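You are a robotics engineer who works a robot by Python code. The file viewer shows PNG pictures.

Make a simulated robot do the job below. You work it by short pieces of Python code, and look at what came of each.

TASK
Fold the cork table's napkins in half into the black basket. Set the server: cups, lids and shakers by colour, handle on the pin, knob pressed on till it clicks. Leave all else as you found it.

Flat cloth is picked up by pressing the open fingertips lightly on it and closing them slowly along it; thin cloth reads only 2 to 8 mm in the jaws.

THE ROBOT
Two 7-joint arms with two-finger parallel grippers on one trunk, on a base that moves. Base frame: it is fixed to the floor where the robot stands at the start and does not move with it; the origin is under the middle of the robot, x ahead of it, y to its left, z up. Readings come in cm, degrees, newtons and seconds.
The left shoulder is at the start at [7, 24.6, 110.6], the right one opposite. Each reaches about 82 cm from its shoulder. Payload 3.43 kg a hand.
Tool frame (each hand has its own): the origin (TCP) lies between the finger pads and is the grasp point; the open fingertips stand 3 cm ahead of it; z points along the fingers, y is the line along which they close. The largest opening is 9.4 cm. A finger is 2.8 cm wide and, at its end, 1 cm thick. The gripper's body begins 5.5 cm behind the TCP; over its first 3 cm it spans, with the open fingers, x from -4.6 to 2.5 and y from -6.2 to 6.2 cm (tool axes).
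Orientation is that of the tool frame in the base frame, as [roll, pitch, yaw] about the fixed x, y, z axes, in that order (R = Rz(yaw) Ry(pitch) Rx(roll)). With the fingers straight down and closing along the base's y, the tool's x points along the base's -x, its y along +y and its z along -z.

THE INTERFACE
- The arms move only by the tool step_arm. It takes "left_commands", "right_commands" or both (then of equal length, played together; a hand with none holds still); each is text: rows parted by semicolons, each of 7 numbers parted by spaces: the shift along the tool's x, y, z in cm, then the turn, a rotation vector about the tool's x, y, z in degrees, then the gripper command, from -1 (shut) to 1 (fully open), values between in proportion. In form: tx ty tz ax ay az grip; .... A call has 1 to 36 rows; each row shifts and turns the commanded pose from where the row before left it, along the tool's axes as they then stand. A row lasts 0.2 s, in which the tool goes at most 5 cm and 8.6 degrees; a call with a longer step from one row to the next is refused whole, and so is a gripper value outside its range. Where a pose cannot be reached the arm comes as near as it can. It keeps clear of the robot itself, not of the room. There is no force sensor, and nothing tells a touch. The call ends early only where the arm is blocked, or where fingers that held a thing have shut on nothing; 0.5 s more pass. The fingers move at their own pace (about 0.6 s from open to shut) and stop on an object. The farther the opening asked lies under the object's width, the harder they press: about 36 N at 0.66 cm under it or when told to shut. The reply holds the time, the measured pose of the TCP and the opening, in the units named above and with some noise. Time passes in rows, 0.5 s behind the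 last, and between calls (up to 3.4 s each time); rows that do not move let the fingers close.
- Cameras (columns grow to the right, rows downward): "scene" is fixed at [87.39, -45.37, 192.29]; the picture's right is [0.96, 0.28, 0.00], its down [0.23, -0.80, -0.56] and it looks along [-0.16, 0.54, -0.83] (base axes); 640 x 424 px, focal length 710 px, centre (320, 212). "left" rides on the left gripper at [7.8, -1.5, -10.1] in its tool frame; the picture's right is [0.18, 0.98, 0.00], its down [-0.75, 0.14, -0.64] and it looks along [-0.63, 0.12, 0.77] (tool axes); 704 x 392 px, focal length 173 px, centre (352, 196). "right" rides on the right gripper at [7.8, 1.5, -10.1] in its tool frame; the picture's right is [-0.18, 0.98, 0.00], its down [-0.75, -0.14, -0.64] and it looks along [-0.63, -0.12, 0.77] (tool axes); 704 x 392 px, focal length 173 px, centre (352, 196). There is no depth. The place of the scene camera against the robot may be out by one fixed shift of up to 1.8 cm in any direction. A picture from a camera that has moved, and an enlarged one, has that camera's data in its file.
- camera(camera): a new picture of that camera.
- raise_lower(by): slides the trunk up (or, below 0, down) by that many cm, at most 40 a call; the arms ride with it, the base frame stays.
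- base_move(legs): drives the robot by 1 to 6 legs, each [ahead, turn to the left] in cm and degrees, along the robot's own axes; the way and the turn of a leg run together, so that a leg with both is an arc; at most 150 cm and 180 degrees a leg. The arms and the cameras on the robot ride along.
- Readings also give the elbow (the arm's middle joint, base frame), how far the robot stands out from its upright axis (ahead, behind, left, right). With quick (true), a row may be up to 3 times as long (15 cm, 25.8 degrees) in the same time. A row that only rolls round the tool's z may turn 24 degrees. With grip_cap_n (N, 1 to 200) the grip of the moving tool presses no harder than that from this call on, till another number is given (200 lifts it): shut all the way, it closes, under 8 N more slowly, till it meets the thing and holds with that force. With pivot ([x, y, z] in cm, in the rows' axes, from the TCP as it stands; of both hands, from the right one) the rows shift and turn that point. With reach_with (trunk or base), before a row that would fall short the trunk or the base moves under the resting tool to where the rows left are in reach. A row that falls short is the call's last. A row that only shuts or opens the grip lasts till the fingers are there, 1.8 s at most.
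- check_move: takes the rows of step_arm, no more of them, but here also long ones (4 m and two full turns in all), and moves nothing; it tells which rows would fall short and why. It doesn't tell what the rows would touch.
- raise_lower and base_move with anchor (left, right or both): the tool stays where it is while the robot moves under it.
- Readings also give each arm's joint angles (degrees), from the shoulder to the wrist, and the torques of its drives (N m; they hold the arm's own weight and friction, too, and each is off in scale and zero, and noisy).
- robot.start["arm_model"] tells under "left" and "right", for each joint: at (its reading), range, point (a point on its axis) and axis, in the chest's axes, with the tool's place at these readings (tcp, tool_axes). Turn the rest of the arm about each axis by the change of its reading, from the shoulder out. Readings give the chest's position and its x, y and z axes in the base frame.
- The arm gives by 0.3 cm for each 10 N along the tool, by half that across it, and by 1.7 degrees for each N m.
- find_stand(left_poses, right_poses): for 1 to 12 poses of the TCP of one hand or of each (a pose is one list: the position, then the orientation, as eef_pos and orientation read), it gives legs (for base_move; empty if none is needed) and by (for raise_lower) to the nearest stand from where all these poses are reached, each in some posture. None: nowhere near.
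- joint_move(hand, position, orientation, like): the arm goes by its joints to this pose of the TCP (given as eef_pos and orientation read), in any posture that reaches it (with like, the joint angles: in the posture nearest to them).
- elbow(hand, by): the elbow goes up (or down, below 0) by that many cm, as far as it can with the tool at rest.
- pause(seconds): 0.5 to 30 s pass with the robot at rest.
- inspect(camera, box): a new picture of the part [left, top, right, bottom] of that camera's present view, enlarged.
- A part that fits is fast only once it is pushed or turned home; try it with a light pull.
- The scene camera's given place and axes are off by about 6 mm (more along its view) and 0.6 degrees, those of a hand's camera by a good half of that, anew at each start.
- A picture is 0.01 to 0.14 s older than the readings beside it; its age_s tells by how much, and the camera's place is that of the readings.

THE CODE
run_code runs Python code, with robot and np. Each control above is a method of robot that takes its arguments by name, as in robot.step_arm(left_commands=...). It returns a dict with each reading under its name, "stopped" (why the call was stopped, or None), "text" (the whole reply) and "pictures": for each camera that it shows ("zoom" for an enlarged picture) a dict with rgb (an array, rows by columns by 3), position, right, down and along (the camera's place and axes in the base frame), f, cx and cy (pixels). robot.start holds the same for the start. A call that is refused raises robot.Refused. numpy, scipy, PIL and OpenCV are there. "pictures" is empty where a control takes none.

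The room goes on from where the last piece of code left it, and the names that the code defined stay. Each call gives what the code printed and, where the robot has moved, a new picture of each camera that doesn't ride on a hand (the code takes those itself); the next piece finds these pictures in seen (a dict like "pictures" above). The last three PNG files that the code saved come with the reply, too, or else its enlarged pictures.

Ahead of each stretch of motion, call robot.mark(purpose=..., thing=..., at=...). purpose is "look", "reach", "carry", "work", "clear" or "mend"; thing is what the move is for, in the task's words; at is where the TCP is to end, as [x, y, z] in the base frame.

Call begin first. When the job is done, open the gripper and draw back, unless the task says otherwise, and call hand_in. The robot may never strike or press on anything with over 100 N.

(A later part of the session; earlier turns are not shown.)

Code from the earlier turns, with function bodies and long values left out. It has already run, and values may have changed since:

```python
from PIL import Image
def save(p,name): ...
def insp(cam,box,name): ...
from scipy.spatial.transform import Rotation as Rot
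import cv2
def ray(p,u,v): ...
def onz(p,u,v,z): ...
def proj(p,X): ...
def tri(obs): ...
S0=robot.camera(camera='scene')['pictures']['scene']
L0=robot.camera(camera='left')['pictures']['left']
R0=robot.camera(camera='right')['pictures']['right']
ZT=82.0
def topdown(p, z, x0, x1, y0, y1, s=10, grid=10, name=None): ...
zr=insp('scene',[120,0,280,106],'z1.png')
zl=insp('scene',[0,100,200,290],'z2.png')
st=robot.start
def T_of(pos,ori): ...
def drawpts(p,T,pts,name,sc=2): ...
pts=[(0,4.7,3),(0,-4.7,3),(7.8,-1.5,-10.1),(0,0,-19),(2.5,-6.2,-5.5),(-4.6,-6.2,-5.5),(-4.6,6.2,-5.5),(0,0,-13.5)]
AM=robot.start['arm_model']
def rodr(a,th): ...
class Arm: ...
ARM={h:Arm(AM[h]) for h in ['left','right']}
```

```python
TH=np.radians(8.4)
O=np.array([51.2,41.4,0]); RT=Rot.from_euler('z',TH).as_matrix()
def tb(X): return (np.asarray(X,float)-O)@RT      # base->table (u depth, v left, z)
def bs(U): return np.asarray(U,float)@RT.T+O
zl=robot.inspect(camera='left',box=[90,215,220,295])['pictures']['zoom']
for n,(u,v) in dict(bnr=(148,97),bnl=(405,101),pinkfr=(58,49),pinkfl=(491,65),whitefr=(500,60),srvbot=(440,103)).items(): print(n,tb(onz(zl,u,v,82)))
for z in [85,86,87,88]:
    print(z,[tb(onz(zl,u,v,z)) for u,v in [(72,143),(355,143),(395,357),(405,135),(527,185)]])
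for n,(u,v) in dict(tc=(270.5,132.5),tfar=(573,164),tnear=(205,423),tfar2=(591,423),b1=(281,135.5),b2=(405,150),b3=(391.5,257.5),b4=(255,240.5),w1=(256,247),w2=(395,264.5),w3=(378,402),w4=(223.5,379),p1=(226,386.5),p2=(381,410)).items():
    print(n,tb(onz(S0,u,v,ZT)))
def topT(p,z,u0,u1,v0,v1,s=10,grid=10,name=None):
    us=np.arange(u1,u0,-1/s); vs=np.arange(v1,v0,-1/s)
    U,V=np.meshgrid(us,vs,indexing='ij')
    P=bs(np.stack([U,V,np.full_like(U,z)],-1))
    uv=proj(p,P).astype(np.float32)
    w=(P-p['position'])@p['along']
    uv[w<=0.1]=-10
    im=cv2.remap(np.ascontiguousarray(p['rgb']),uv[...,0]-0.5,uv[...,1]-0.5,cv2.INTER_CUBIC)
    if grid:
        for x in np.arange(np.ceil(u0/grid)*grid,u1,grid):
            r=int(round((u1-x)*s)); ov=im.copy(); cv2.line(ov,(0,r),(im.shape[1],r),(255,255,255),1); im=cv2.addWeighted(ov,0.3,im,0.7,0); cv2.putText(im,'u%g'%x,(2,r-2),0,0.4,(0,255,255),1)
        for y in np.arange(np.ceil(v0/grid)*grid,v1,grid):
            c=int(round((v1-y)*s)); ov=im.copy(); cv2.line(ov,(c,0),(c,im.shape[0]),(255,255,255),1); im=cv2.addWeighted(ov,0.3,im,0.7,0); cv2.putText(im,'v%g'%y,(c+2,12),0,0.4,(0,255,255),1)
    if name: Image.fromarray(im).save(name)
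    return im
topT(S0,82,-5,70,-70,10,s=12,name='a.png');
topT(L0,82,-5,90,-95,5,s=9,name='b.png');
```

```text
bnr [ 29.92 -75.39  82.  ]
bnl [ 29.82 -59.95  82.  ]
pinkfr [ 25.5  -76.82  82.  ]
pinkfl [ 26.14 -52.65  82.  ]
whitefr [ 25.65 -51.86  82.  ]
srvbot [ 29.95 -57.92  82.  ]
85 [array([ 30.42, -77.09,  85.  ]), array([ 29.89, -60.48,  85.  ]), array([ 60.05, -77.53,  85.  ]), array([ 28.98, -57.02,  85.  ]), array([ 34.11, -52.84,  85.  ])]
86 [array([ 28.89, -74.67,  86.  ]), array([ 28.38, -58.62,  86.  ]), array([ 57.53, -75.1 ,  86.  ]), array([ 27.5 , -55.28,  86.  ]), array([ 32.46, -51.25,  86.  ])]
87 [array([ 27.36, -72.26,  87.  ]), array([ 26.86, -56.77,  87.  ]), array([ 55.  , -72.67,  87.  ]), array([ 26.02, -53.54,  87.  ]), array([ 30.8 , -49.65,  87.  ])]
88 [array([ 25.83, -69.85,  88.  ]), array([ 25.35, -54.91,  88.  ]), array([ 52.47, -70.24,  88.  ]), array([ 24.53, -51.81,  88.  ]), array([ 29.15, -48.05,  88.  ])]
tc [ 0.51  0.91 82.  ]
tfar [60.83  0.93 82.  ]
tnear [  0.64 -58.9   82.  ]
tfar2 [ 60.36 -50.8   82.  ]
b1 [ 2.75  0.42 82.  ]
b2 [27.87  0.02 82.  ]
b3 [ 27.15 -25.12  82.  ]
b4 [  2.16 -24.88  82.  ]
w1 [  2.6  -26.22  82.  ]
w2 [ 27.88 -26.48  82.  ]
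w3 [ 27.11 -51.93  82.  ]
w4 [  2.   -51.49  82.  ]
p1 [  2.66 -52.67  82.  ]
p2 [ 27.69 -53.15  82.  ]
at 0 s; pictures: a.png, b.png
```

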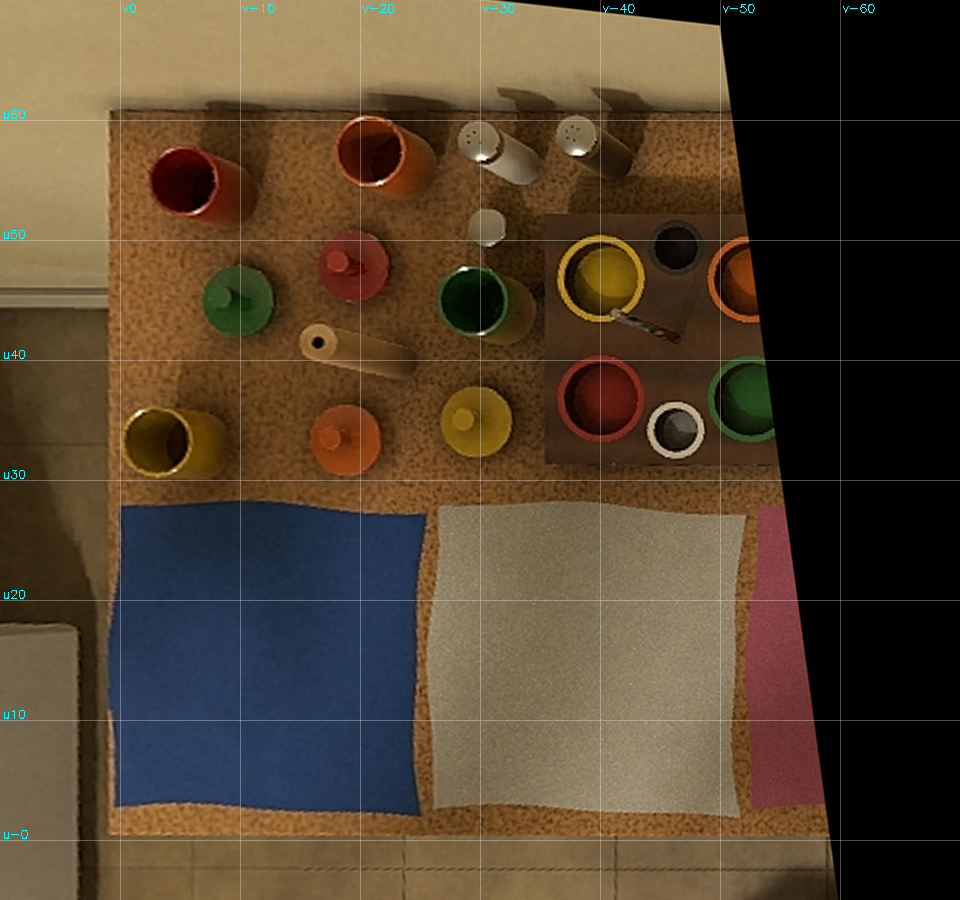

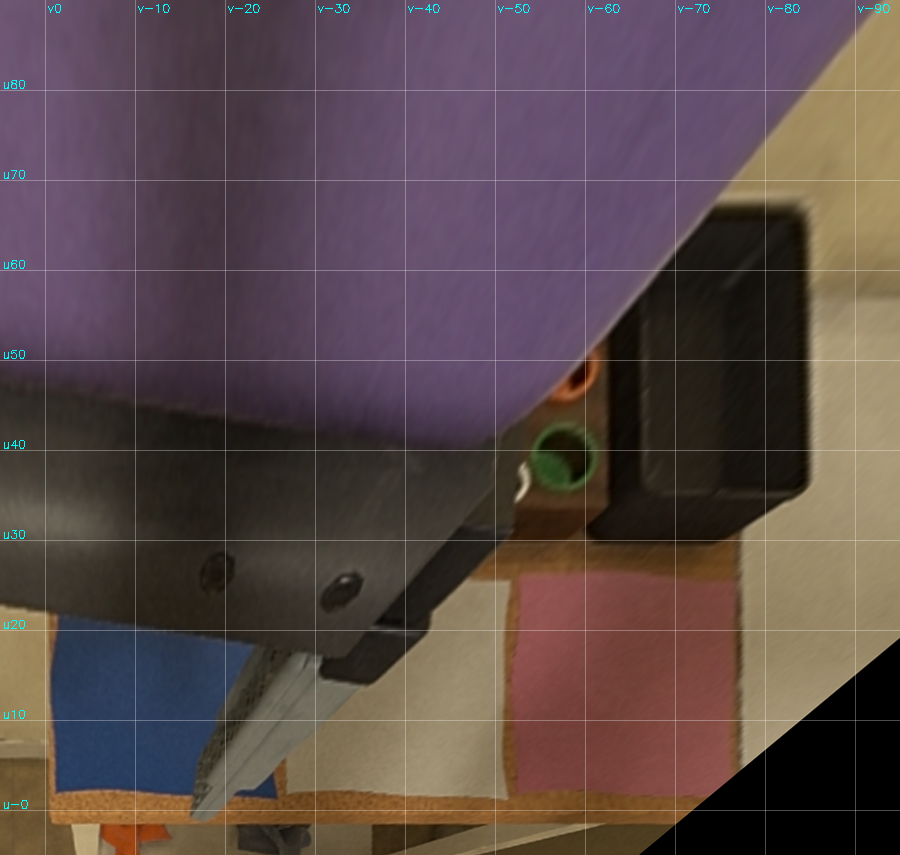

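```python
zr=insp('right',[270,0,450,100],'z1.png')
zs=insp('scene',[0,270,200,402],'z2.png')
zl=insp('left',[200,70,380,170],'z3.png')
```

```text
(392, 704, 3) {'position': array([ 27.92,  -2.13, 114.42]), 'right': array([ 0.18,  0.98, -0.  ]), 'down': array([ 0.76, -0.14,  0.64]), 'along': array([ 0.63, -0.12, -0.77]), 'f': 678.3, 'cx': 320.7, 'cy': 766.6, 'age_s': 0.028}
(424, 640, 3) {'position': array([ 87.39, -45.37, 192.29]), 'right': array([0.96, 0.28, 0.  ]), 'down': array([ 0.23, -0.8 , -0.56]), 'along': array([-0.16,  0.54, -0.83]), 'f': 2272.9, 'cx': 1024.0, 'cy': -184.8, 'age_s': 0.033}
(392, 704, 3) {'position': array([ 36.98,  33.99, 114.77]), 'right': array([-0.18,  0.98,  0.  ]), 'down': array([0.75, 0.14, 0.64]), 'along': array([ 0.63,  0.12, -0.77]), 'f': 678.3, 'cx': 594.5, 'cy': 493.2, 'age_s': 0.025}
at 0 s; pictures: z1.png, z2.png, z3.png
```

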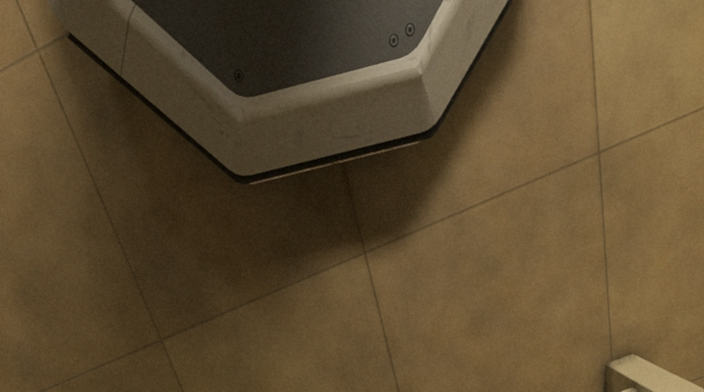

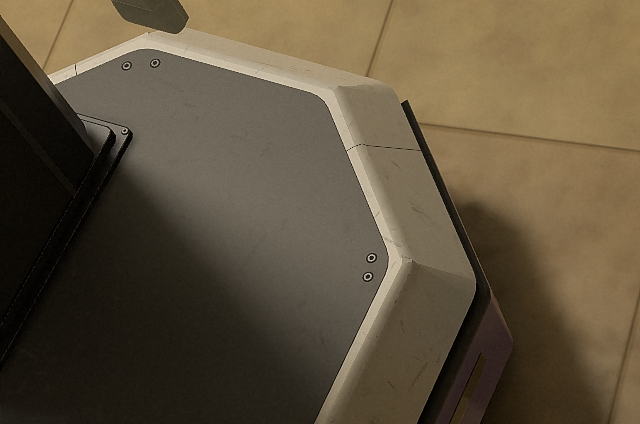

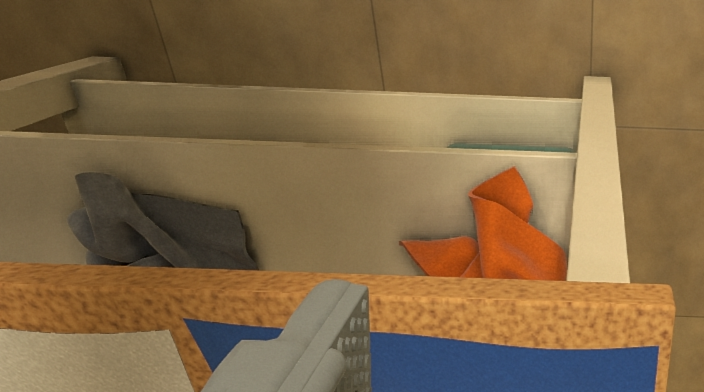

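```python
print('screw',tri([(zr,410,29),(zs,371,258)]),tri([(zr,394,40),(zs,368,277)]))
print('corner',tri([(zr,436,137),(zs,490,290)]))
print('lowcorner',tri([(zr,420,142),(zs,512,343)]))
for z in [20,25,30]: print(z,onz(zr,241,183,z),onz(zr,436,137,z),onz(zr,67,38,z),onz(zs,405,101,z),onz(zs,490,290,z))
print('low shelf',[tb(tri([(zl,581,99),(R0,434,98.5)])[0])],tri([(zl,581,99),(R0,434,98.5)]))
print('mid shelf',[tb(tri([(zl,576,153),(R0,456,114)])[0])],tri([(zl,576,153),(R0,456,114)]))
print('leg',tb([53.54,38.05,0]),tb([64.65,-33.75,0]), 'robot',tb([0,0,0]))
```

```text
screw (array([18.03,  8.37, 25.21]), array([0.62, 0.62])) (array([18.45,  6.88, 25.15]), array([0.63, 0.63]))
corner (array([25.26, 11.21, 16.99]), array([0.55, 0.55]))
lowcorner (array([25.08, 10.83,  5.97]), array([0.62, 0.62]))
20 [ 24.96 -10.17  20.  ] [25.07 10.33 20.  ] [ 11.78 -23.87  20.  ] [12.88 24.32 20.  ] [26.59 10.72 20.  ]
25 [25.12 -9.74 25.  ] [25.23  9.67 25.  ] [ 12.63 -22.72  25.  ] [15.04 22.3  25.  ] [28.35  9.09 25.  ]
30 [25.27 -9.32 30.  ] [25.38  9.01 30.  ] [ 13.49 -21.57  30.  ] [17.2  20.28 30.  ] [30.12  7.46 30.  ]
low shelf [array([ 1.9 , -5.96, 14.22])] (array([53.95, 35.79, 14.22]), array([0.3, 0.3]))
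mid shelf [array([ 2.55, -6.21, 39.49])] (array([54.63, 35.63, 39.49]), array([0.13, 0.13]))
leg [ 1.83 -3.66  0.  ] [  2.33 -76.31   0.  ] robot [-56.7  -33.48   0.  ]
at 0 s; pictures: none, as the robot has not moved
```

```python
def Rx(a):return Rot.from_euler('x',a,degrees=True).as_matrix()
def Ry(a):return Rot.from_euler('y',a,degrees=True).as_matrix()
def Rz(a):return Rot.from_euler('z',a,degrees=True).as_matrix()
DOWN=np.diag([-1.,1,-1])  # fingers down, camera toward -x
def mkT(R,p):
    T=np.eye(4);T[:3,:3]=R;T[:3,3]=p;return T
def segd(p1,q1,p2,q2):
    d1=q1-p1;d2=q2-p2;r=p1-p2;a=d1@d1+1e-9;e=d2@d2+1e-9;f=d2@r;c=d1@r;b=d1@d2;den=a*e-b*b
    s=np.clip((b*f-c*e)/den,0,1) if den>1e-6 else 0
    t=(b*s+f)/e
    if t<0:t=0;s=np.clip(-c/a,0,1)
    elif t>1:t=1;s=np.clip((b-c)/a,0,1)
    return np.linalg.norm(p1+d1*s-p2-d2*t)
def handcaps(T,h):
    f=lambda *p:T[:3,:3]@np.array(p,float)+T[:3,3]
    cy=-1.5 if h=='left' else 1.5
    return [(f(0,0,-12),f(0,0,-19.5),4.6),(f(0,-4,-8.5),f(0,4,-8.5),3.2),(f(-3,0,-7),f(-3,0,-10),2.0),(f(9,cy,-11.6),f(3,cy,-12.5),2.2),(f(0,0,2),f(0,0,-5),2.2)]
# hand poses in the two-hand frame (x along fold line near->far)
def handR(pitch,cam):  # pitch>0: fingers lean to +x ; cam 'near' or 'far'
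    return Ry(-pitch)@DOWN@(np.eye(3) if cam=='near' else Rz(180))
res=[]
import itertools,time
t0=time.time()
for far in ['left','right']:
  near='right' if far=='left' else 'left'
  for vb in [-45,-50,-55,-60]:
    for th in range(-50,41,5):
      sh={'left':np.array([-28,vb,0])+Rz(th)@np.array([7,24.6,0]),'right':np.array([-28,vb,0])+Rz(th)@np.array([7,-24.6,0])}
      for roll in [30,-30]:   # +: wrists to the left
        vtip=-68.3+np.sign(roll)*3.3
        for d in [8]:
          Ts={};ps={};ok=True
          for h,du,cam in [(far,d,'far'),(near,-d,'near')]:
            for pt in range(0,65,3):
              R=Rx(-roll)@handR(pt,cam)
              tip=np.array([44.5+du,vtip,84.5]);tcp=tip-3*R[:,2];w=tcp-19*R[:,2]
              s=sh[h].copy();s[2]=103
              if np.linalg.norm(w-s)<61.5:break
            else: ok=False
            Ts[h]=mkT(R,tcp);ps[h]=pt
          if not ok: continue
          caps={}
          for h in Ts:
            w=Ts[h][:3,3]-19*Ts[h][:3,2];s=sh[h].copy();s[2]=103
            caps[h]=handcaps(Ts[h],h)+[(w,s,4.6)]
          cl=min(segd(a[0],a[1],b[0],b[1])-a[2]-b[2] for a in caps['left'] for b in caps['right'])
          res.append((far,vb,th,roll,ps[far],ps[near],round(cl,1)))
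good=[r for r in res if r[-1]>1.0]
good.sort(key=lambda r:max(r[4],r[5]))
for r in good[:45]:print(r)
```

```text
('left', -45, -35, 30, 15, 36, np.float64(2.4))
('left', -50, -30, 30, 15, 36, np.float64(1.2))
('left', -45, -40, 30, 9, 42, np.float64(4.5))
('left', -50, -35, 30, 9, 42, np.float64(3.1))
('left', -55, -30, 30, 9, 42, np.float64(1.7))
('left', -50, -40, 30, 3, 48, np.float64(4.8))
('left', -55, -35, 30, 3, 48, np.float64(3.3))
('left', -60, -45, -30, 21, 48, np.float64(1.6))
('left', -60, -30, 30, 6, 48, np.float64(1.7))
('left', -45, -45, 30, 3, 51, np.float64(7.2))
('left', -50, -45, 30, 0, 54, np.float64(6.2))
('left', -55, -40, 30, 0, 54, np.float64(4.7))
('left', -60, -35, 30, 0, 54, np.float64(3.2))
('left', -45, -50, 30, 0, 57, np.float64(8.6))
('left', -50, -50, -30, 33, 57, np.float64(1.7))
('left', -55, -50, -30, 24, 57, np.float64(2.7))
('left', -60, -50, -30, 15, 57, np.float64(3.3))
('right', -60, 40, 30, 6, 57, np.float64(1.1))
('left', -55, -45, 30, 0, 60, np.float64(5.9))
('left', -60, -40, 30, 0, 60, np.float64(4.4))
('left', -50, -50, 30, 0, 63, np.float64(8.4))
at 0 s; pictures: none, as the robot has not moved
```

```python
TB=mkT(RT,O)   # table frame -> base
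def chestT(u,v,th,z): return TB@mkT(Rz(th),[u,v,z])
def interpT(A,B,s):
    R=A[:3,:3]@Rot.from_rotvec(s*Rot.from_matrix(A[:3,:3].T@B[:3,:3]).as_rotvec()).as_matrix()
    return mkT(R,A[:3,3]*(1-s)+B[:3,3]*s)
def dist(A,B):
    return np.linalg.norm(A[:3,3]-B[:3,3]),np.degrees(Rot.from_matrix(A[:3,:3].T@B[:3,:3]).magnitude())
def clothpose(c,yaw,du,pitch,cam,roll):
    # c: fingertip-level centre of the fold (table coords); yaw of the fold line; returns TCP pose in base frame
    R=Rz(yaw)@Rx(-roll)@handR(pitch,cam)
    low=1.4*abs(np.sin(np.radians(pitch)))
    edge=np.array(c,float)+Rz(yaw)@np.array([du,0,0])
    tip=edge+Rz(yaw)@Rx(-roll)@np.array([0,0,low])
    return TB@mkT(R,tip-3*R[:,2])
def armcaps(h,q,C):
    T,Ps,As=ARM[h].fk(q);T=C@T;Ps=Ps@C[:3,:3].T+C[:3,3]
    return handcaps(T,h)+[(Ps[5],Ps[3],4.4),(Ps[3],Ps[1],5.0)],Ps
def simulate(seq,C,q0,verbose=True):
    q={h:np.array(q0[h],float) for h in q0};Ci=np.linalg.inv(C)
    for name,tg in seq:
        cur={h:C@ARM[h].fk(q[h])[0] for h in q}
        n=int(max(max(dist(cur[h],tg[h])[0]/3,dist(cur[h],tg[h])[1]/8) for h in tg))+1
        mincl=99;maxe={h:0 for h in tg}
        for k in range(1,n+1):
            for h in tg:
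                q[h],e=ARM[h].ik(Ci@interpT(cur[h],tg[h],k/n),q[h]);maxe[h]=max(maxe[h],e)
            if len(q)==2:
                cl=min(segd(a[0],a[1],b[0],b[1])-a[2]-b[2] for a in armcaps('left',q['left'],C)[0] for b in armcaps('right',q['right'],C)[0])
                mincl=min(mincl,cl)
        if verbose:
            print(name,'clear %.1f'%mincl)
            for h in tg:
                Ps=armcaps(h,q[h],C)[1]
                print('   ',h,np.round(q[h]),'err %.2f'%maxe[h],'reach %.1f'%np.linalg.norm(Ps[5]-Ps[1]),'elbow',tb(Ps[3]))
    return q
PF,PN=22,35;DF,DN=8.5,-9.5
def both(c,yaw=0,rf=0,rn=0): return {'left':clothpose(c,yaw,DF,PF,'far',rf),'right':clothpose(c,yaw,DN,PN,'near',rn)}
q0={h:robot.start[h+'_joint angles'] for h in ARM}
seq=[('above',both([14.5,-65,90])),('pinch',both([14.5,-65,82])),('lift',both([14.5,-66,97])),('over',both([44,-78,96],0,40,15)),('touch',both([44,-75,91],0,40,20)),('lay',both([44,-65,84],0,35,25))]
simulate(seq,chestT(-28,-49,-40,107),q0);
```

```text
above clear 9.3
    left [ 164.  -17.    9.  118.    0.  -35. -109.] err 0.00 reach 37.5 elbow [ -4.34 -48.04 132.71]
    right [153.   1.  58. 130. -87. -31. 102.] err 0.00 reach 31.8 elbow [-26.3  -80.14 132.27]
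pinch clear 9.3
    left [ 152.  -20.    7.  118.   -9.  -22. -104.] err 0.01 reach 37.5 elbow [ -1.55 -52.41 129.43]
    right [ 141.   -7.   53.  129. -115.  -37.  128.] err 0.00 reach 32.3 elbow [-19.99 -80.3  128.04]
lift clear 9.3
    left [167.   2.  18. 113. -19. -56. -87.] err 0.02 reach 39.6 elbow [  0.56 -40.49 134.54]
    right [159.  10.  61. 128. -61. -36.  78.] err 0.02 reach 32.7 elbow [-31.32 -81.85 133.57]
over clear 9.3
    left [ 116.   26.   36.   48.  -19.  -41. -124.] err 0.02 reach 59.4 elbow [ 19.62 -42.18 116.53]
    right [110. -20.  66.  39. -61. -66.  36.] err 0.02 reach 60.8 elbow [-11.2  -78.99 114.7 ]
touch clear 9.8
    left [ 115.   32.   34.   57.  -22.  -33. -128.] err 0.00 reach 57.7 elbow [ 20.51 -39.48 115.74]
    right [ 92. -20.  90.  44. -98. -78.  46.] err 0.28 reach 60.1 elbow [-10.27 -79.46 107.98]
lay clear 10.4
    left [ 119.   44.   28.   70.  -29.  -26. -135.] err 0.00 reach 54.6 elbow [ 21.07 -33.19 115.18]
    right [ 92. -20.  68.  50. -92. -81.  70.] err 14.93 reach 59.0 elbow [-10.32 -79.69 106.84]
at 0 s; pictures: none, as the robot has not moved
```

```python
def minpitch(h,C,poses_fn,seed):
    Ci=np.linalg.inv(C)
    for pt in range(0,66,4):
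        ok=True;qs=[]
        q=seed
        for T in poses_fn(pt):
            w=(Ci@T)[:3,3]-19*(Ci@T)[:3,2]
            if np.linalg.norm(w-ARM[h].P[1])>61.3: ok=False;break
            q,e=ARM[h].ik(Ci@T,q,it=60,margin=4)
            if e>0.05: ok=False;break
            qs.append(q)
        if ok: return pt,qs
    return None,None
sl=[116,26,36,48,-19,-41,-124];sr=[105,-15,66,45,-70,-66,45]
t0=time.time()
for vb in [-48,-54,-60]:
  for th in [-10,-15,-20,-25,-30,-35]:
    C=chestT(-28,vb,th,106)
    pl,ql=minpitch('left',C,lambda pt:[clothpose([44,-77.5,94],0,DF,pt,'far',35),clothpose([44,-65,84],0,DF,pt,'far',35)],sl)
    pr,qr=minpitch('right',C,lambda pt:[clothpose([44,-77.5,94],0,DN,pt,'near',15),clothpose([44,-65,84],0,DN,pt,'near',28)],sr)
    cl=None
    if pl is not None and pr is not None:
        cl=[round(min(segd(a[0],a[1],b[0],b[1])-a[2]-b[2] for a in armcaps('left',ql[i],C)[0] for b in armcaps('right',qr[i],C)[0]),1) for i in range(2)]
    print(vb,th,pl,pr,cl, None if qr is None else np.round(qr[1]))
print(time.time()-t0)
```

```text
-48 -10 None 8 None [ 103.   -9.   53.   45.  -48. -102.   70.]
-48 -15 None 12 None [102. -16.  55.  41. -53. -98.  66.]
-48 -20 None 16 None [  91.  -19.   79.   36.  -79. -105.   66.]
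-48 -25 60 28 [np.float64(-4.2), np.float64(-6.4)] [100. -19.  64.  50. -79. -85.  68.]
-48 -30 40 36 [np.float64(4.3), np.float64(2.9)] [  93.  -19.   75.   53. -100.  -84.   68.]
-48 -35 28 48 [np.float64(8.9), np.float64(8.9)] [  91.  -19.   73.   60. -116.  -73.   72.]
-54 -10 None 12 None [ 102.  -17.   54.   40.  -49. -101.   72.]
-54 -15 None 20 None [101. -19.  59.  45. -63. -95.  73.]
-54 -20 44 28 [np.float64(1.3), np.float64(-2.1)] [ 95. -19.  72.  49. -84. -95.  75.]
-54 -25 32 40 [np.float64(7.2), np.float64(6.9)] [ 95. -19.  71.  58. -99. -85.  79.]
-54 -30 24 52 [np.float64(9.6), np.float64(9.6)] [  91.  -19.   72.   64. -119.  -78.   82.]
-54 -35 20 64 [np.float64(10.4), np.float64(10.4)] [  82.  -19.   76.   66. -143.  -71.   83.]
-60 -10 52 20 [np.float64(-2.9), np.float64(-7.8)] [  92.  -19.   77.   40.  -76. -109.   81.]
-60 -15 40 32 [np.float64(3.1), np.float64(0.6)] [ 94. -19.  73.  52. -87. -98.  83.]
-60 -20 32 44 [np.float64(7.7), np.float64(7.3)] [  91.  -19.   75.   60. -106.  -92.   86.]
-60 -25 24 56 [np.float64(9.7), np.float64(9.6)] [  83.  -19.   79.   64. -129.  -87.   86.]
-60 -30 16 None None None
-60 -35 12 None None None
1.9162096977233887
at 0 s; pictures: none, as the robot has not moved
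```

```python
DF,DN=8.2,-9.8
for cz in [104,110.6,116]:
 for vb,th in [(-46,-31),(-46,-34),(-50,-27),(-50,-30),(-54,-23),(-54,-26)]:
    C=chestT(-27.7,vb,th,cz)
    pl,ql=minpitch('left',C,lambda pt:[clothpose([44,-77.5,94],0,DF,pt,'far',38),clothpose([44,-65,84],0,DF,pt,'far',35)],sl)
    pr,qr=minpitch('right',C,lambda pt:[clothpose([44,-77.5,94],0,DN,pt,'near',15),clothpose([44,-65,84],0,DN,pt,'near',28)],sr)
    cl=None
    if pl is not None and pr is not None:
        cl=[float(round(min(segd(a[0],a[1],b[0],b[1])-a[2]-b[2] for a in armcaps('left',ql[i],C)[0] for b in armcaps('right',qr[i],C)[0]),1)) for i in range(2)]
    print(cz,vb,th,pl,pr,cl, None if qr is None else np.round(qr[1]))
```

```text
104 -46 -31 40 32 [3.8, 1.5] [ 95. -19.  77.  51. -94. -87.  65.]
104 -46 -34 32 40 [7.8, 7.1] [ 99. -19.  70.  58. -99. -76.  68.]
104 -50 -27 36 32 [5.0, 3.1] [ 97. -19.  74.  53. -90. -90.  71.]
104 -50 -30 28 40 [8.7, 8.4] [ 99. -19.  70.  60. -97. -81.  74.]
104 -54 -23 32 32 [6.0, 4.0] [ 95. -19.  76.  54. -90. -95.  76.]
104 -54 -26 28 40 [8.6, 8.0] [ 97. -19.  73.  60. -97. -87.  78.]
110.6 -46 -31 36 36 [6.0, 5.0] [  92.  -19.   66.   54. -100.  -76.   70.]
110.6 -46 -34 32 40 [8.0, 7.1] [  84.  -19.   76.   54. -115.  -77.   67.]
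110.6 -50 -27 36 32 [5.3, 3.4] [  80.  -19.   85.   49. -110.  -92.   69.]
110.6 -50 -30 28 40 [8.9, 8.4] [  85.  -19.   75.   56. -112.  -82.   73.]
110.6 -54 -23 32 36 [7.0, 5.7] [ 91. -19.  67.  56. -98. -85.  80.]
110.6 -54 -26 28 40 [8.9, 8.4] [  82.  -19.   78.   56. -114.  -88.   78.]
116 -46 -31 40 36 [4.7, 3.0] [  77.  -19.   77.   47. -118.  -77.   66.]
116 -46 -34 32 44 [8.2, 7.8] [  78.  -19.   71.   52. -125.  -69.   71.]
116 -50 -27 36 36 [6.1, 5.0] [  79.  -19.   74.   49. -114.  -81.   73.]
116 -50 -30 28 44 [8.9, 8.8] [  79.  -19.   70.   54. -123.  -74.   77.]
116 -54 -23 36 36 [6.0, 4.8] [  77.  -19.   77.   50. -115.  -87.   77.]
116 -54 -26 28 44 [8.9, 8.8] [  77.  -19.   73.   54. -124.  -80.   81.]
at 0 s; pictures: none, as the robot has not moved
```

```python
PF,PN=34,38
from scipy.optimize import fsolve
def drive(p,legs):
    u,v,th=p
    for a,t in legs:
        tr=np.radians(t);c=a*(np.sinc(tr/2/np.pi));d=np.radians(th)+tr/2
        u+=c*np.cos(d);v+=c*np.sin(d);th+=t
    return np.array([u,v,th])
def basepose(r):
    x,y,h=r['robot x, y, heading'];U=tb([x,y,0]);return np.array([U[0],U[1],h-np.degrees(TH)])
p0=np.array([*tb([0,0,0])[:2],-8.4])
goal=np.array([-27.9,-52,-27])
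sol=fsolve(lambda x:drive(p0,[(x[0],x[1]),(x[0],x[2])])-goal,[17,-38,20]);print(sol)
legs=[[round(sol[0],1),round(sol[1],1)],[round(sol[0],1),round(sol[2],1)]]
seq=[('above',both([14.5,-65,90])),('pinch',both([14.5,-65,82])),('lift',both([14.5,-66,97])),('over',both([44,-77.5,95],0,38,15)),('touch',both([44,-75,91],0,38,20)),('lay',both([44,-65,84],0,35,28))]
simulate(seq,chestT(*goal,110.6),q0);
robot.mark(purpose='reach',thing='pink napkin',at=list(map(float,both([14.5,-65,82])['left'][:3,3])))
r=robot.base_move(legs=legs)
print(r['text']);print(basepose(r))
def cams(tag=''):
    out={}
    for c in ['left','right']:
        out[c]=robot.camera(camera=c)['pictures'][c]
        Image.fromarray(out[c]['rgb']).resize((1408,784),Image.LANCZOS).save(c+'.png')
    return out['left'],out['right']
L1,R1=cams()
```

```text
[ 17.39 -39.33  20.73]
above clear 6.0
    left [158. -20.  24. 116. -46. -30. -67.] err 0.00 reach 38.1 elbow [ -4.34 -48.75 134.44]
    right [ 159.   -4.   54.  140. -108.  -36.  141.] err 0.01 reach 27.0 elbow [-20.14 -78.6  136.75]
pinch clear 6.0
    left [143. -20.  23. 114. -73. -32. -39.] err 0.00 reach 39.2 elbow [  0.98 -51.39 130.23]
    right [ 141.  -13.   48.  137. -124.  -49.  160.] err 0.00 reach 28.8 elbow [-12.1  -78.01 130.99]
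lift clear 5.9
    left [157.  -1.  34. 114. -49. -53. -63.] err 0.00 reach 39.2 elbow [  0.39 -41.24 136.37]
    right [167.   9.  56. 141. -81. -34. 110.] err 0.12 reach 26.8 elbow [-26.48 -82.58 138.47]
over clear 6.0
    left [ 105.   12.   48.   45.  -53.  -32. -104.] err 0.01 reach 60.0 elbow [ 16.46 -42.59 116.3 ]
    right [125.  -6.  44.  73. -67. -46.  58.] err 0.00 reach 53.7 elbow [ -8.52 -83.71 125.14]
touch clear 6.7
    left [ 105.   16.   43.   51.  -57.  -24. -103.] err 0.00 reach 58.9 elbow [ 17.1  -40.74 115.95]
    right [123. -15.  40.  71. -71. -47.  66.] err 0.00 reach 54.2 elbow [ -6.95 -80.06 123.54]
lay clear 6.1
    left [ 108.   26.   32.   66.  -66.  -11. -102.] err 0.00 reach 55.7 elbow [ 17.94 -35.13 116.48]
    right [  88.  -20.   71.   54. -105.  -83.   76.] err 0.02 reach 58.3 elbow [ -3.83 -77.82 108.62]
time: 4.1
left_eef_pos: [85.04, 4.35, 104.77]
left_orientation: [179.8, 0.1, 160.9]
left_opening: 9.4
left_joint angles: [160.7, -15.3, -28.5, 108.5, 45.6, -74.2, -15.0]
left_joint torques: [11.91, -1.62, -2.61, -6.59, 0.02, 0.08, 0.01]
left_elbow: [54.9, -3.3, 136.4]
right_eef_pos: [63.61, -29.64, 104.39]
right_orientation: [-180.0, 0.1, 161.3]
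right_opening: 9.4
right_joint angles: [151.4, 20.0, 56.0, 117.3, -15.6, -78.9, 89.7]
right_joint torques: [12.68, 2.95, 3.77, -3.74, -0.05, 0.05, -0.15]
right_elbow: [41.4, -52.1, 134.4]
trunk travel left (down, up): [-68.6, 15.4]
robot x, y, heading: [31.33, -14.72, -18.9]
stands out: [50.0, 27.0, 42.0, 39.0]
chest position: [31.1, -14.56, 110.59]
chest axes: [[0.9453, -0.3262, 0.0006], [0.3262, 0.9453, 0.0003], [-0.0007, -0.0001, 1.0]]
[-27.86 -52.62 -27.3 ]
at 4 s; pictures: scene, left.png, right.png
```

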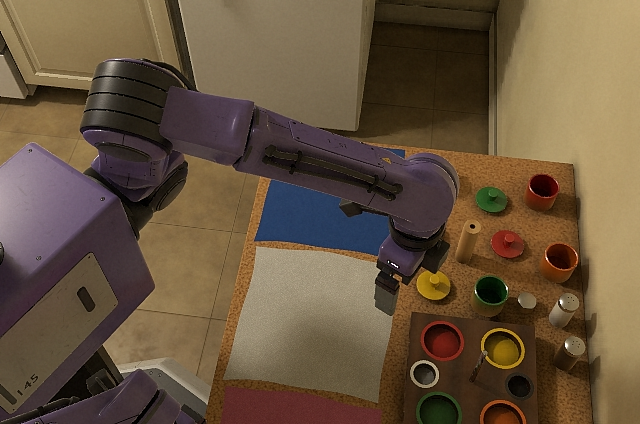

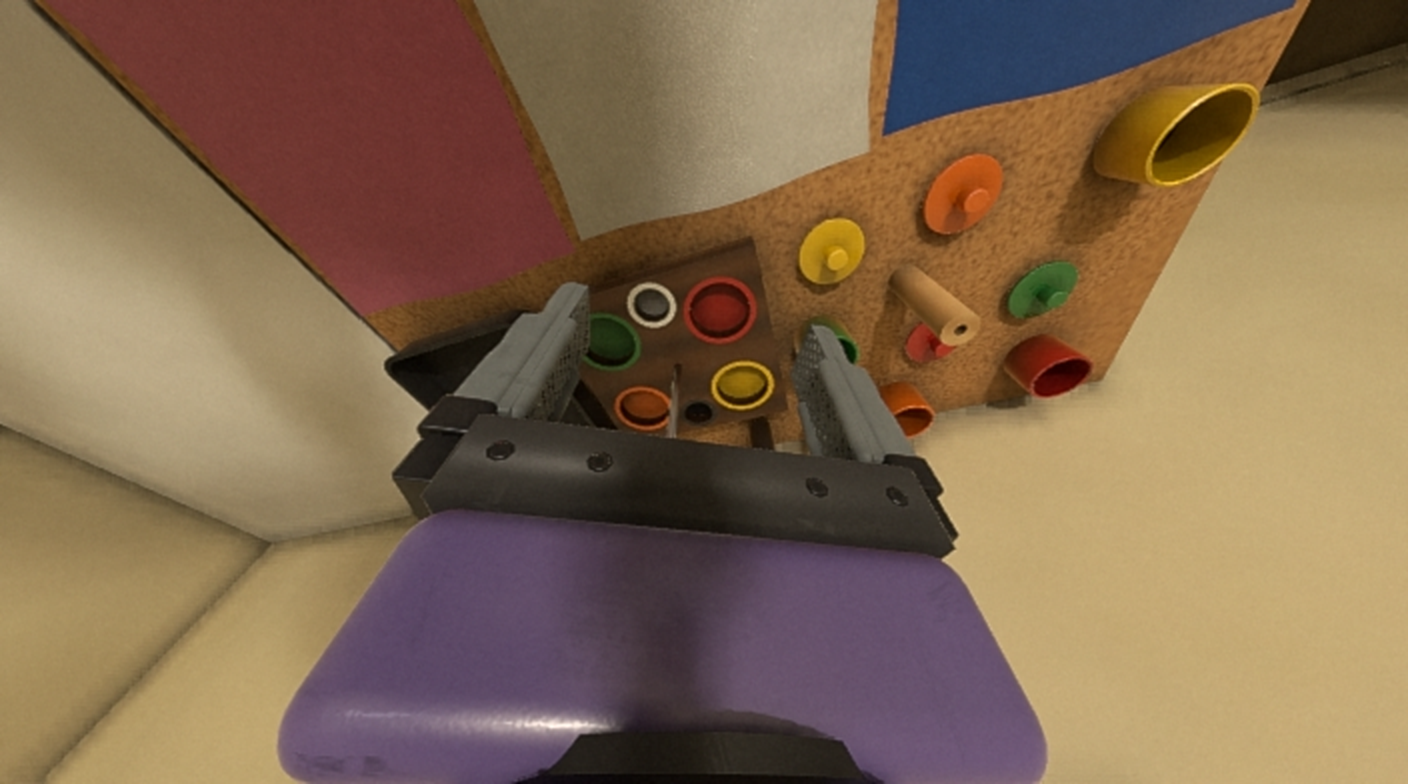

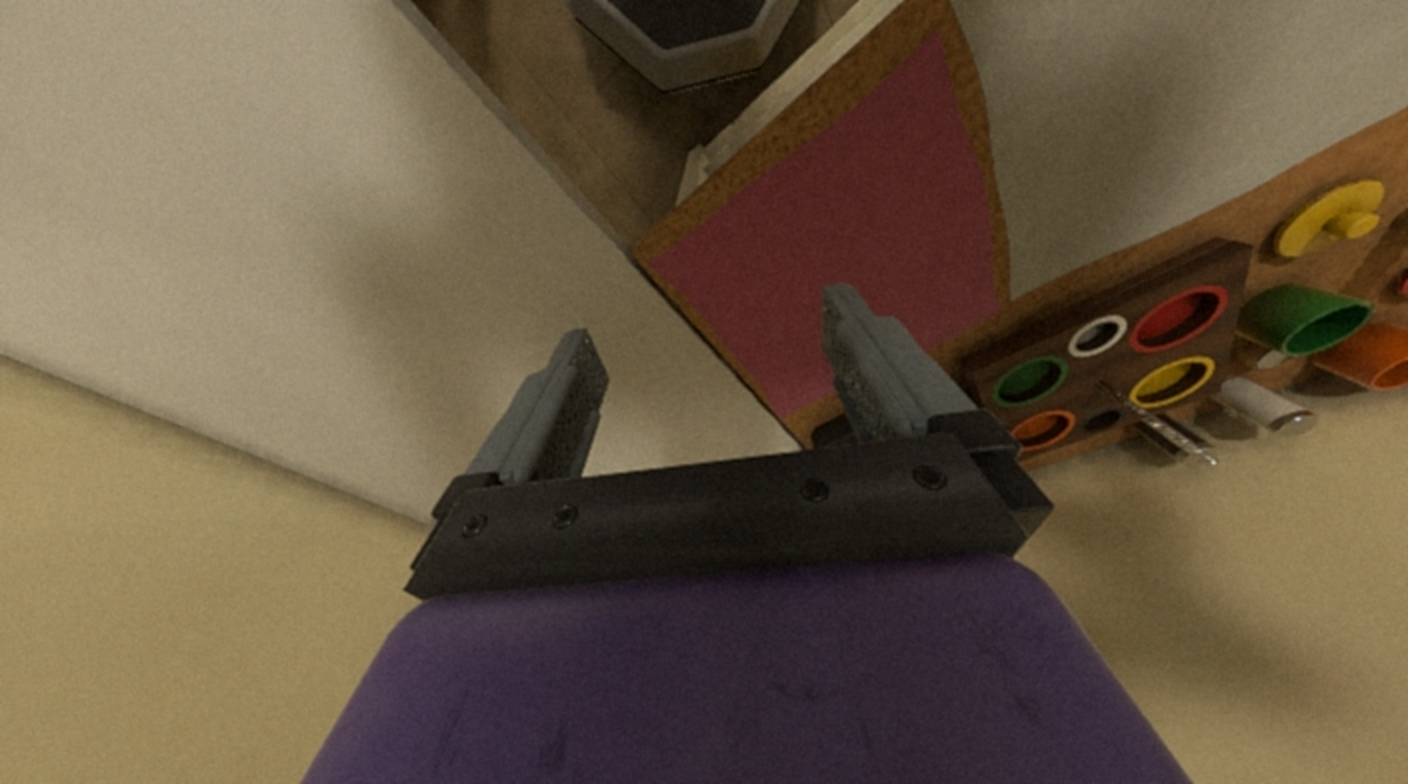

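```python
def big(cam,k=4):
    W,H=(640,424) if cam=='scene' else (704,392)
    w,h=W//k,H//k
    im=np.zeros((H*k,W*k,3),np.uint8);p0=None
    for i in range(k):
        for j in range(k):
            p=robot.inspect(camera=cam,box=[j*w,i*h,(j+1)*w,(i+1)*h])['pictures']['zoom']
            im[i*H:(i+1)*H,j*W:(j+1)*W]=p['rgb']
            if p0 is None:p0=dict(p);acc=[]
            acc.append(np.r_[p['position'],p['right'],p['down'],p['along']])
    acc=np.array(acc);m=acc.mean(0)
    p0['rgb']=im;p0['position']=m[:3];p0['right']=m[3:6];p0['down']=m[6:9];p0['along']=m[9:];p0['cam']=cam;p0['sd']=acc.std(0)
    return p0
t0=time.time()
BL1=big('left');print(time.time()-t0);BR1=big('right');BS1=big('scene');print(time.time()-t0)
print({k:v for k,v in BL1.items() if k!='rgb'})
def crop(p,box,name,sc=1):
    x0,y0,x1,y1=box
    im=p['rgb'][y0:y1,x0:x1]
    if sc!=1: im=cv2.resize(im,None,fx=sc,fy=sc,interpolation=cv2.INTER_CUBIC)
    Image.fromarray(np.ascontiguousarray(im)).save(name)
    q=dict(p);q['rgb']=im;q['f']=p['f']*sc;q['cx']=(p['cx']-x0)*sc;q['cy']=(p['cy']-y0)*sc
    return q
topT(BL1,82,-5,65,-85,5,s=14,name='a.png');topT(BR1,82,-5,65,-85,5,s=14,name='b.png');
cL=crop(BL1,(1100,200,2600,900),'c.png')
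```

```text
4.965558052062988
15.216514587402344
{'position': array([ 77.08,   5.5 , 114.81]), 'right': array([0.15, 0.99, 0.  ]), 'down': array([ 0.76, -0.12,  0.64]), 'along': array([ 0.64, -0.09, -0.77]), 'f': 693.7, 'cx': 1408.0, 'cy': 784.0, 'age_s': 0.029, 'cam': 'left', 'sd': array([0., 0., 0., 0., 0., 0., 0., 0., 0., 0., 0., 0.])}
at 4 s; pictures: a.png, b.png, c.png
```

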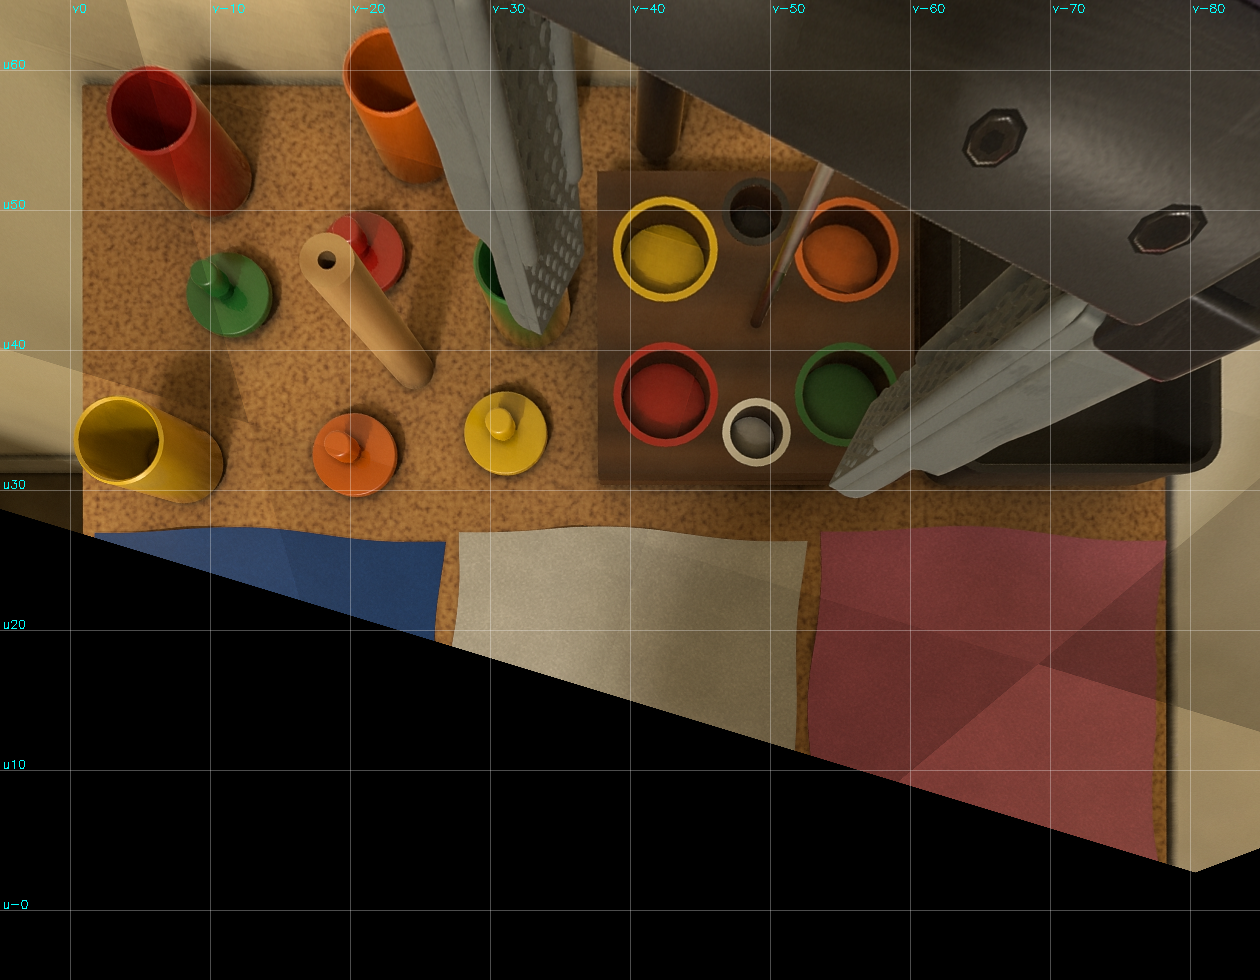

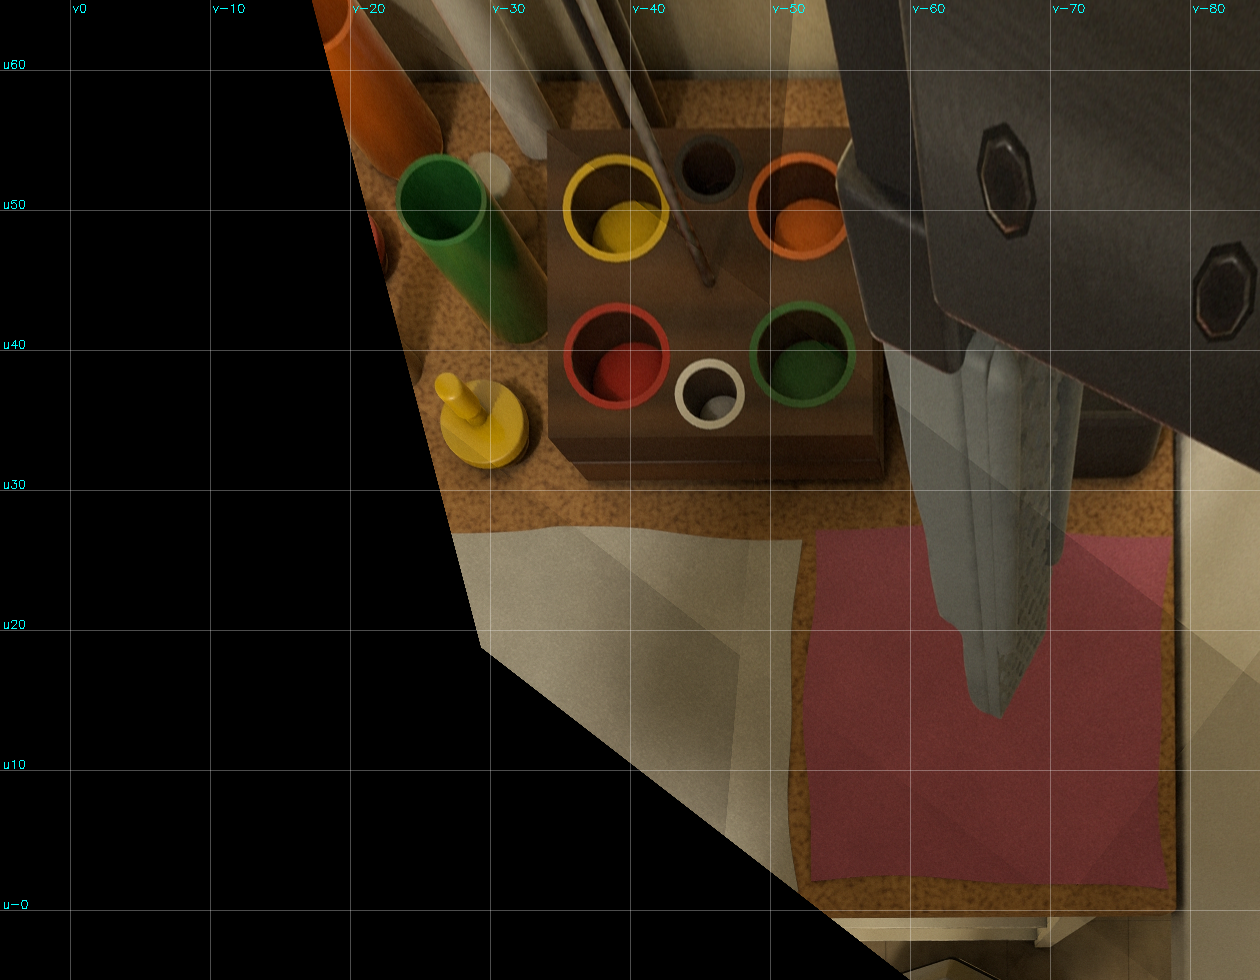

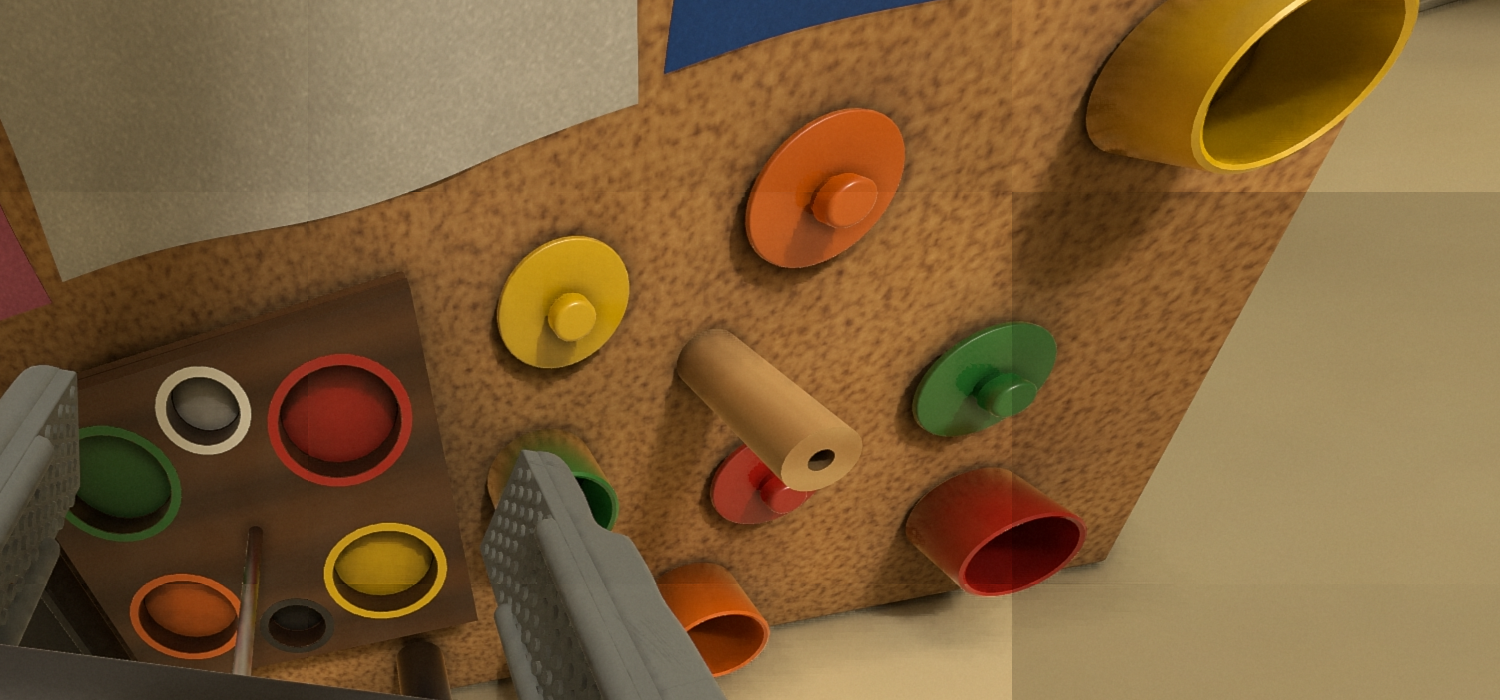

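```python
from scipy.interpolate import CubicSpline, PchipInterpolator
from scipy.spatial.transform import RotationSpline
LAST=r
def upd(r):
    global LAST
    if 'left_eef_pos' in r: LAST=r
    return r
def cur(h,r=None):
    r=r or LAST
    return T_of(r[h+'_eef_pos'],r[h+'_orientation'])
GR={'left':9.4,'right':9.4}
def g_of(o): return float(np.clip(o/4.7-1,-1,1))
def rows_of(T0,Ts,os):
    out=[];P=T0
    for T,o in zip(Ts,os):
        D=np.linalg.inv(P)@T
        out.append(' '.join('%.3f'%x for x in [*D[:3,3],*Rot.from_matrix(D[:3,:3]).as_rotvec(degrees=True),g_of(o)]))
        P=T
    return '; '.join(out)
def plan(ways,step=3.5,ang=7.0,ease=True,n=None,start=None):
    """ways: {hand:[(T,opening),...]} same count for both hands; smooth path through them"""
    K=len(next(iter(ways.values())))
    W={h:[((start or {}).get(h,cur(h)),GR[h])]+list(ways[h]) for h in ways}
    seg=[max(max(dist(W[h][i][0],W[h][i+1][0])[0]/step,dist(W[h][i][0],W[h][i+1][0])[1]/ang,0.3) for h in W) for i in range(K)]
    t=np.r_[0,np.cumsum(seg)]
    F={}
    for h in W:
        F[h]=(PchipInterpolator(t,np.array([w[0][:3,3] for w in W[h]])),[w[0] for w in W[h]],[w[1] for w in W[h]])
    def at(h,x):
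        i=min(np.searchsorted(t,x,side='right')-1,K-1);s=(x-t[i])/(t[i+1]-t[i])
        T=interpT(F[h][1][i],F[h][1][i+1],s);T[:3,3]=F[h][0](x)
        return T,F[h][2][i]*(1-s)+F[h][2][i+1]*s
    # arc-length reparametrisation
    xs=np.linspace(0,t[-1],200);Ps={h:[at(h,x)[0] for x in xs] for h in W}
    ds=[max(max(dist(Ps[h][i],Ps[h][i+1])[0]/step,dist(Ps[h][i],Ps[h][i+1])[1]/ang,1e-4) for h in W) for i in range(199)]
    L=np.r_[0,np.cumsum(ds)]
    N=n or int(np.ceil(L[-1]))+(2 if ease else 0)
    w=np.ones(N)
    if ease and N>=4: w[0]=0.4;w[1]=0.8;w[-1]=0.35;w[-2]=0.75
    s=np.cumsum(w)/w.sum()*L[-1]
    xx=np.interp(s,L,xs)
    return {h:[at(h,x) for x in xx] for h in W}
def text_of(P,start=None): return {h+'_commands':rows_of((start or {}).get(h,cur(h)),[p[0] for p in P[h]],[p[1] for p in P[h]]) for h in P}
def check(P,start=None):
    print(len(next(iter(P.values()))),'rows');print(robot.check_move(**text_of(P,start))['text'])
def report(r,tg=None):
    print('t',r['time'],'stopped:',r['stopped'],'chest z',r['chest position'][2],'base',basepose(r))
    for h in ['left','right']:
        T=cur(h,r);s=f"{h} tcp(table) {tb(T[:3,3])} open {r[h+'_opening']} q {r[h+'_joint angles']} tq {r[h+'_joint torques']}"
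        if tg and h in tg: s+=f" err {(T[:3,3]-tg[h][:3,3])@RT} {dist(T,tg[h])[1]:.2f}deg"
        print(s)
CMD={}
def run(P,start=None,quiet=False,**kw):
    N=len(next(iter(P.values())));st=dict(start or {})
    for a in range(0,N,36):
        Q={h:P[h][a:a+36] for h in P}
        r=upd(robot.step_arm(**text_of(Q,st),**kw))
        for h in Q: GR[h]=Q[h][-1][1];CMD[h]=Q[h][-1][0];st[h]=Q[h][-1][0]
        if r['stopped']: print(r['text']);break
    if not quiet: report(r,{h:P[h][-1][0] for h in P})
    return r
print('pin top',tri([(S0,484.7,351.5),(R1,608.5,231.5)]),tb(tri([(S0,484.7,351.5),(R1,608.5,231.5)])[0]))
CP=[14.4,-65.7]
tg=both([*CP,85.5])
P=plan({h:[(tg[h],6.0)] for h in tg})
check(P)
```

```text
pin top (array([98.93,  0.87, 95.5 ]), array([0.08, 0.08])) [ 41.3  -47.07  95.5 ]
24 rows
every row is in reach
at 4 s; pictures: scene
```

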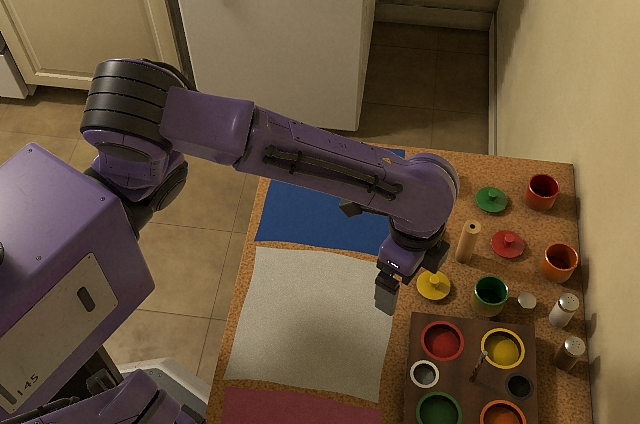

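```python
OBS={'pin':([41.2,-47.3,84],[41.2,-47.3,95.5],0.5),'handle':([38.3,-24.3,82],[38.3,-24.3,92],1.6)}
def envclear(P):
    out={}
    for h in P:
        for T,o in P[h]:
            for a in handcaps(T,h)[:4]:
                for n,(p,q,rr) in OBS.items():
                    d=segd(a[0],a[1],bs(p),bs(q))-a[2]-rr
                    out[h+' '+n]=min(out.get(h+' '+n,99),round(float(d),1))
                out[h+' z']=min(out.get(h+' z',999),round(float(min(a[0][2],a[1][2])-a[2]),1))
    if len(P)==2:
        out['hands']=round(float(min(min(segd(a[0],a[1],b[0],b[1])-a[2]-b[2] for a in handcaps(l[0],'left') for b in handcaps(r_[0],'right')) for l,r_ in zip(P['left'],P['right']))),1)
    return out
print(envclear(P))
sq=[both([*CP,85.5]),both([*CP,82]),both([14.4,-66,97]),both([44,-77.5,95],0,38,15),both([44,-75,91],0,38,20),both([44,-65,84],0,35,28)]
PP={h:[(s[h],6) for s in sq] for h in ['left','right']}
check(PP)
```

```text
{'left pin': 15.0, 'left handle': 22.1, 'left z': 90.9, 'right pin': 41.5, 'right handle': 50.6, 'right z': 90.1, 'hands': 6.0}
6 rows
every row is in reach
at 4 s; pictures: scene
```

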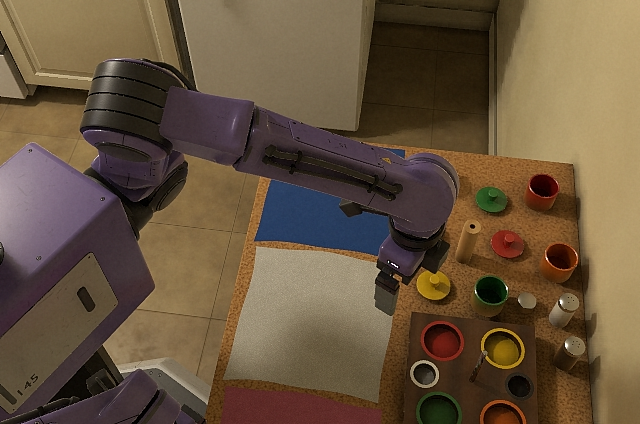

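```python
tg=both([*CP,84.5])
P=plan({h:[(tg[h],5.5)] for h in tg},ang=7.8)
robot.mark(purpose='reach',thing='pink napkin',at=list(map(float,both([*CP,82])['left'][:3,3])))
r=run(P)
L2,R2=cams()
BL2=big('left');BR2=big('right')
```

```text
t 9.3 stopped: None chest z 110.54 base [-27.85 -52.62 -27.3 ]
left tcp(table) [ 20.96 -65.76  87.75] open 5.44 q [142.4, -9.6, 27.9, 114.8, -73.0, -42.7, -40.5] tq [13.32, 3.52, 1.15, -4.42, -0.24, -0.31, 0.04] err [ 0.04 -0.06 -0.02] 0.18deg
right tcp(table) [  2.85 -65.67  87.65] open 5.44 q [142.9, -7.1, 50.3, 138.2, -118.7, -48.8, 151.7] tq [11.01, 6.76, 2.02, -1.35, -0.27, -0.28, -0.21] err [ 0.09  0.03 -0.08] 0.22deg
at 9 s; pictures: scene, left.png, right.png
```

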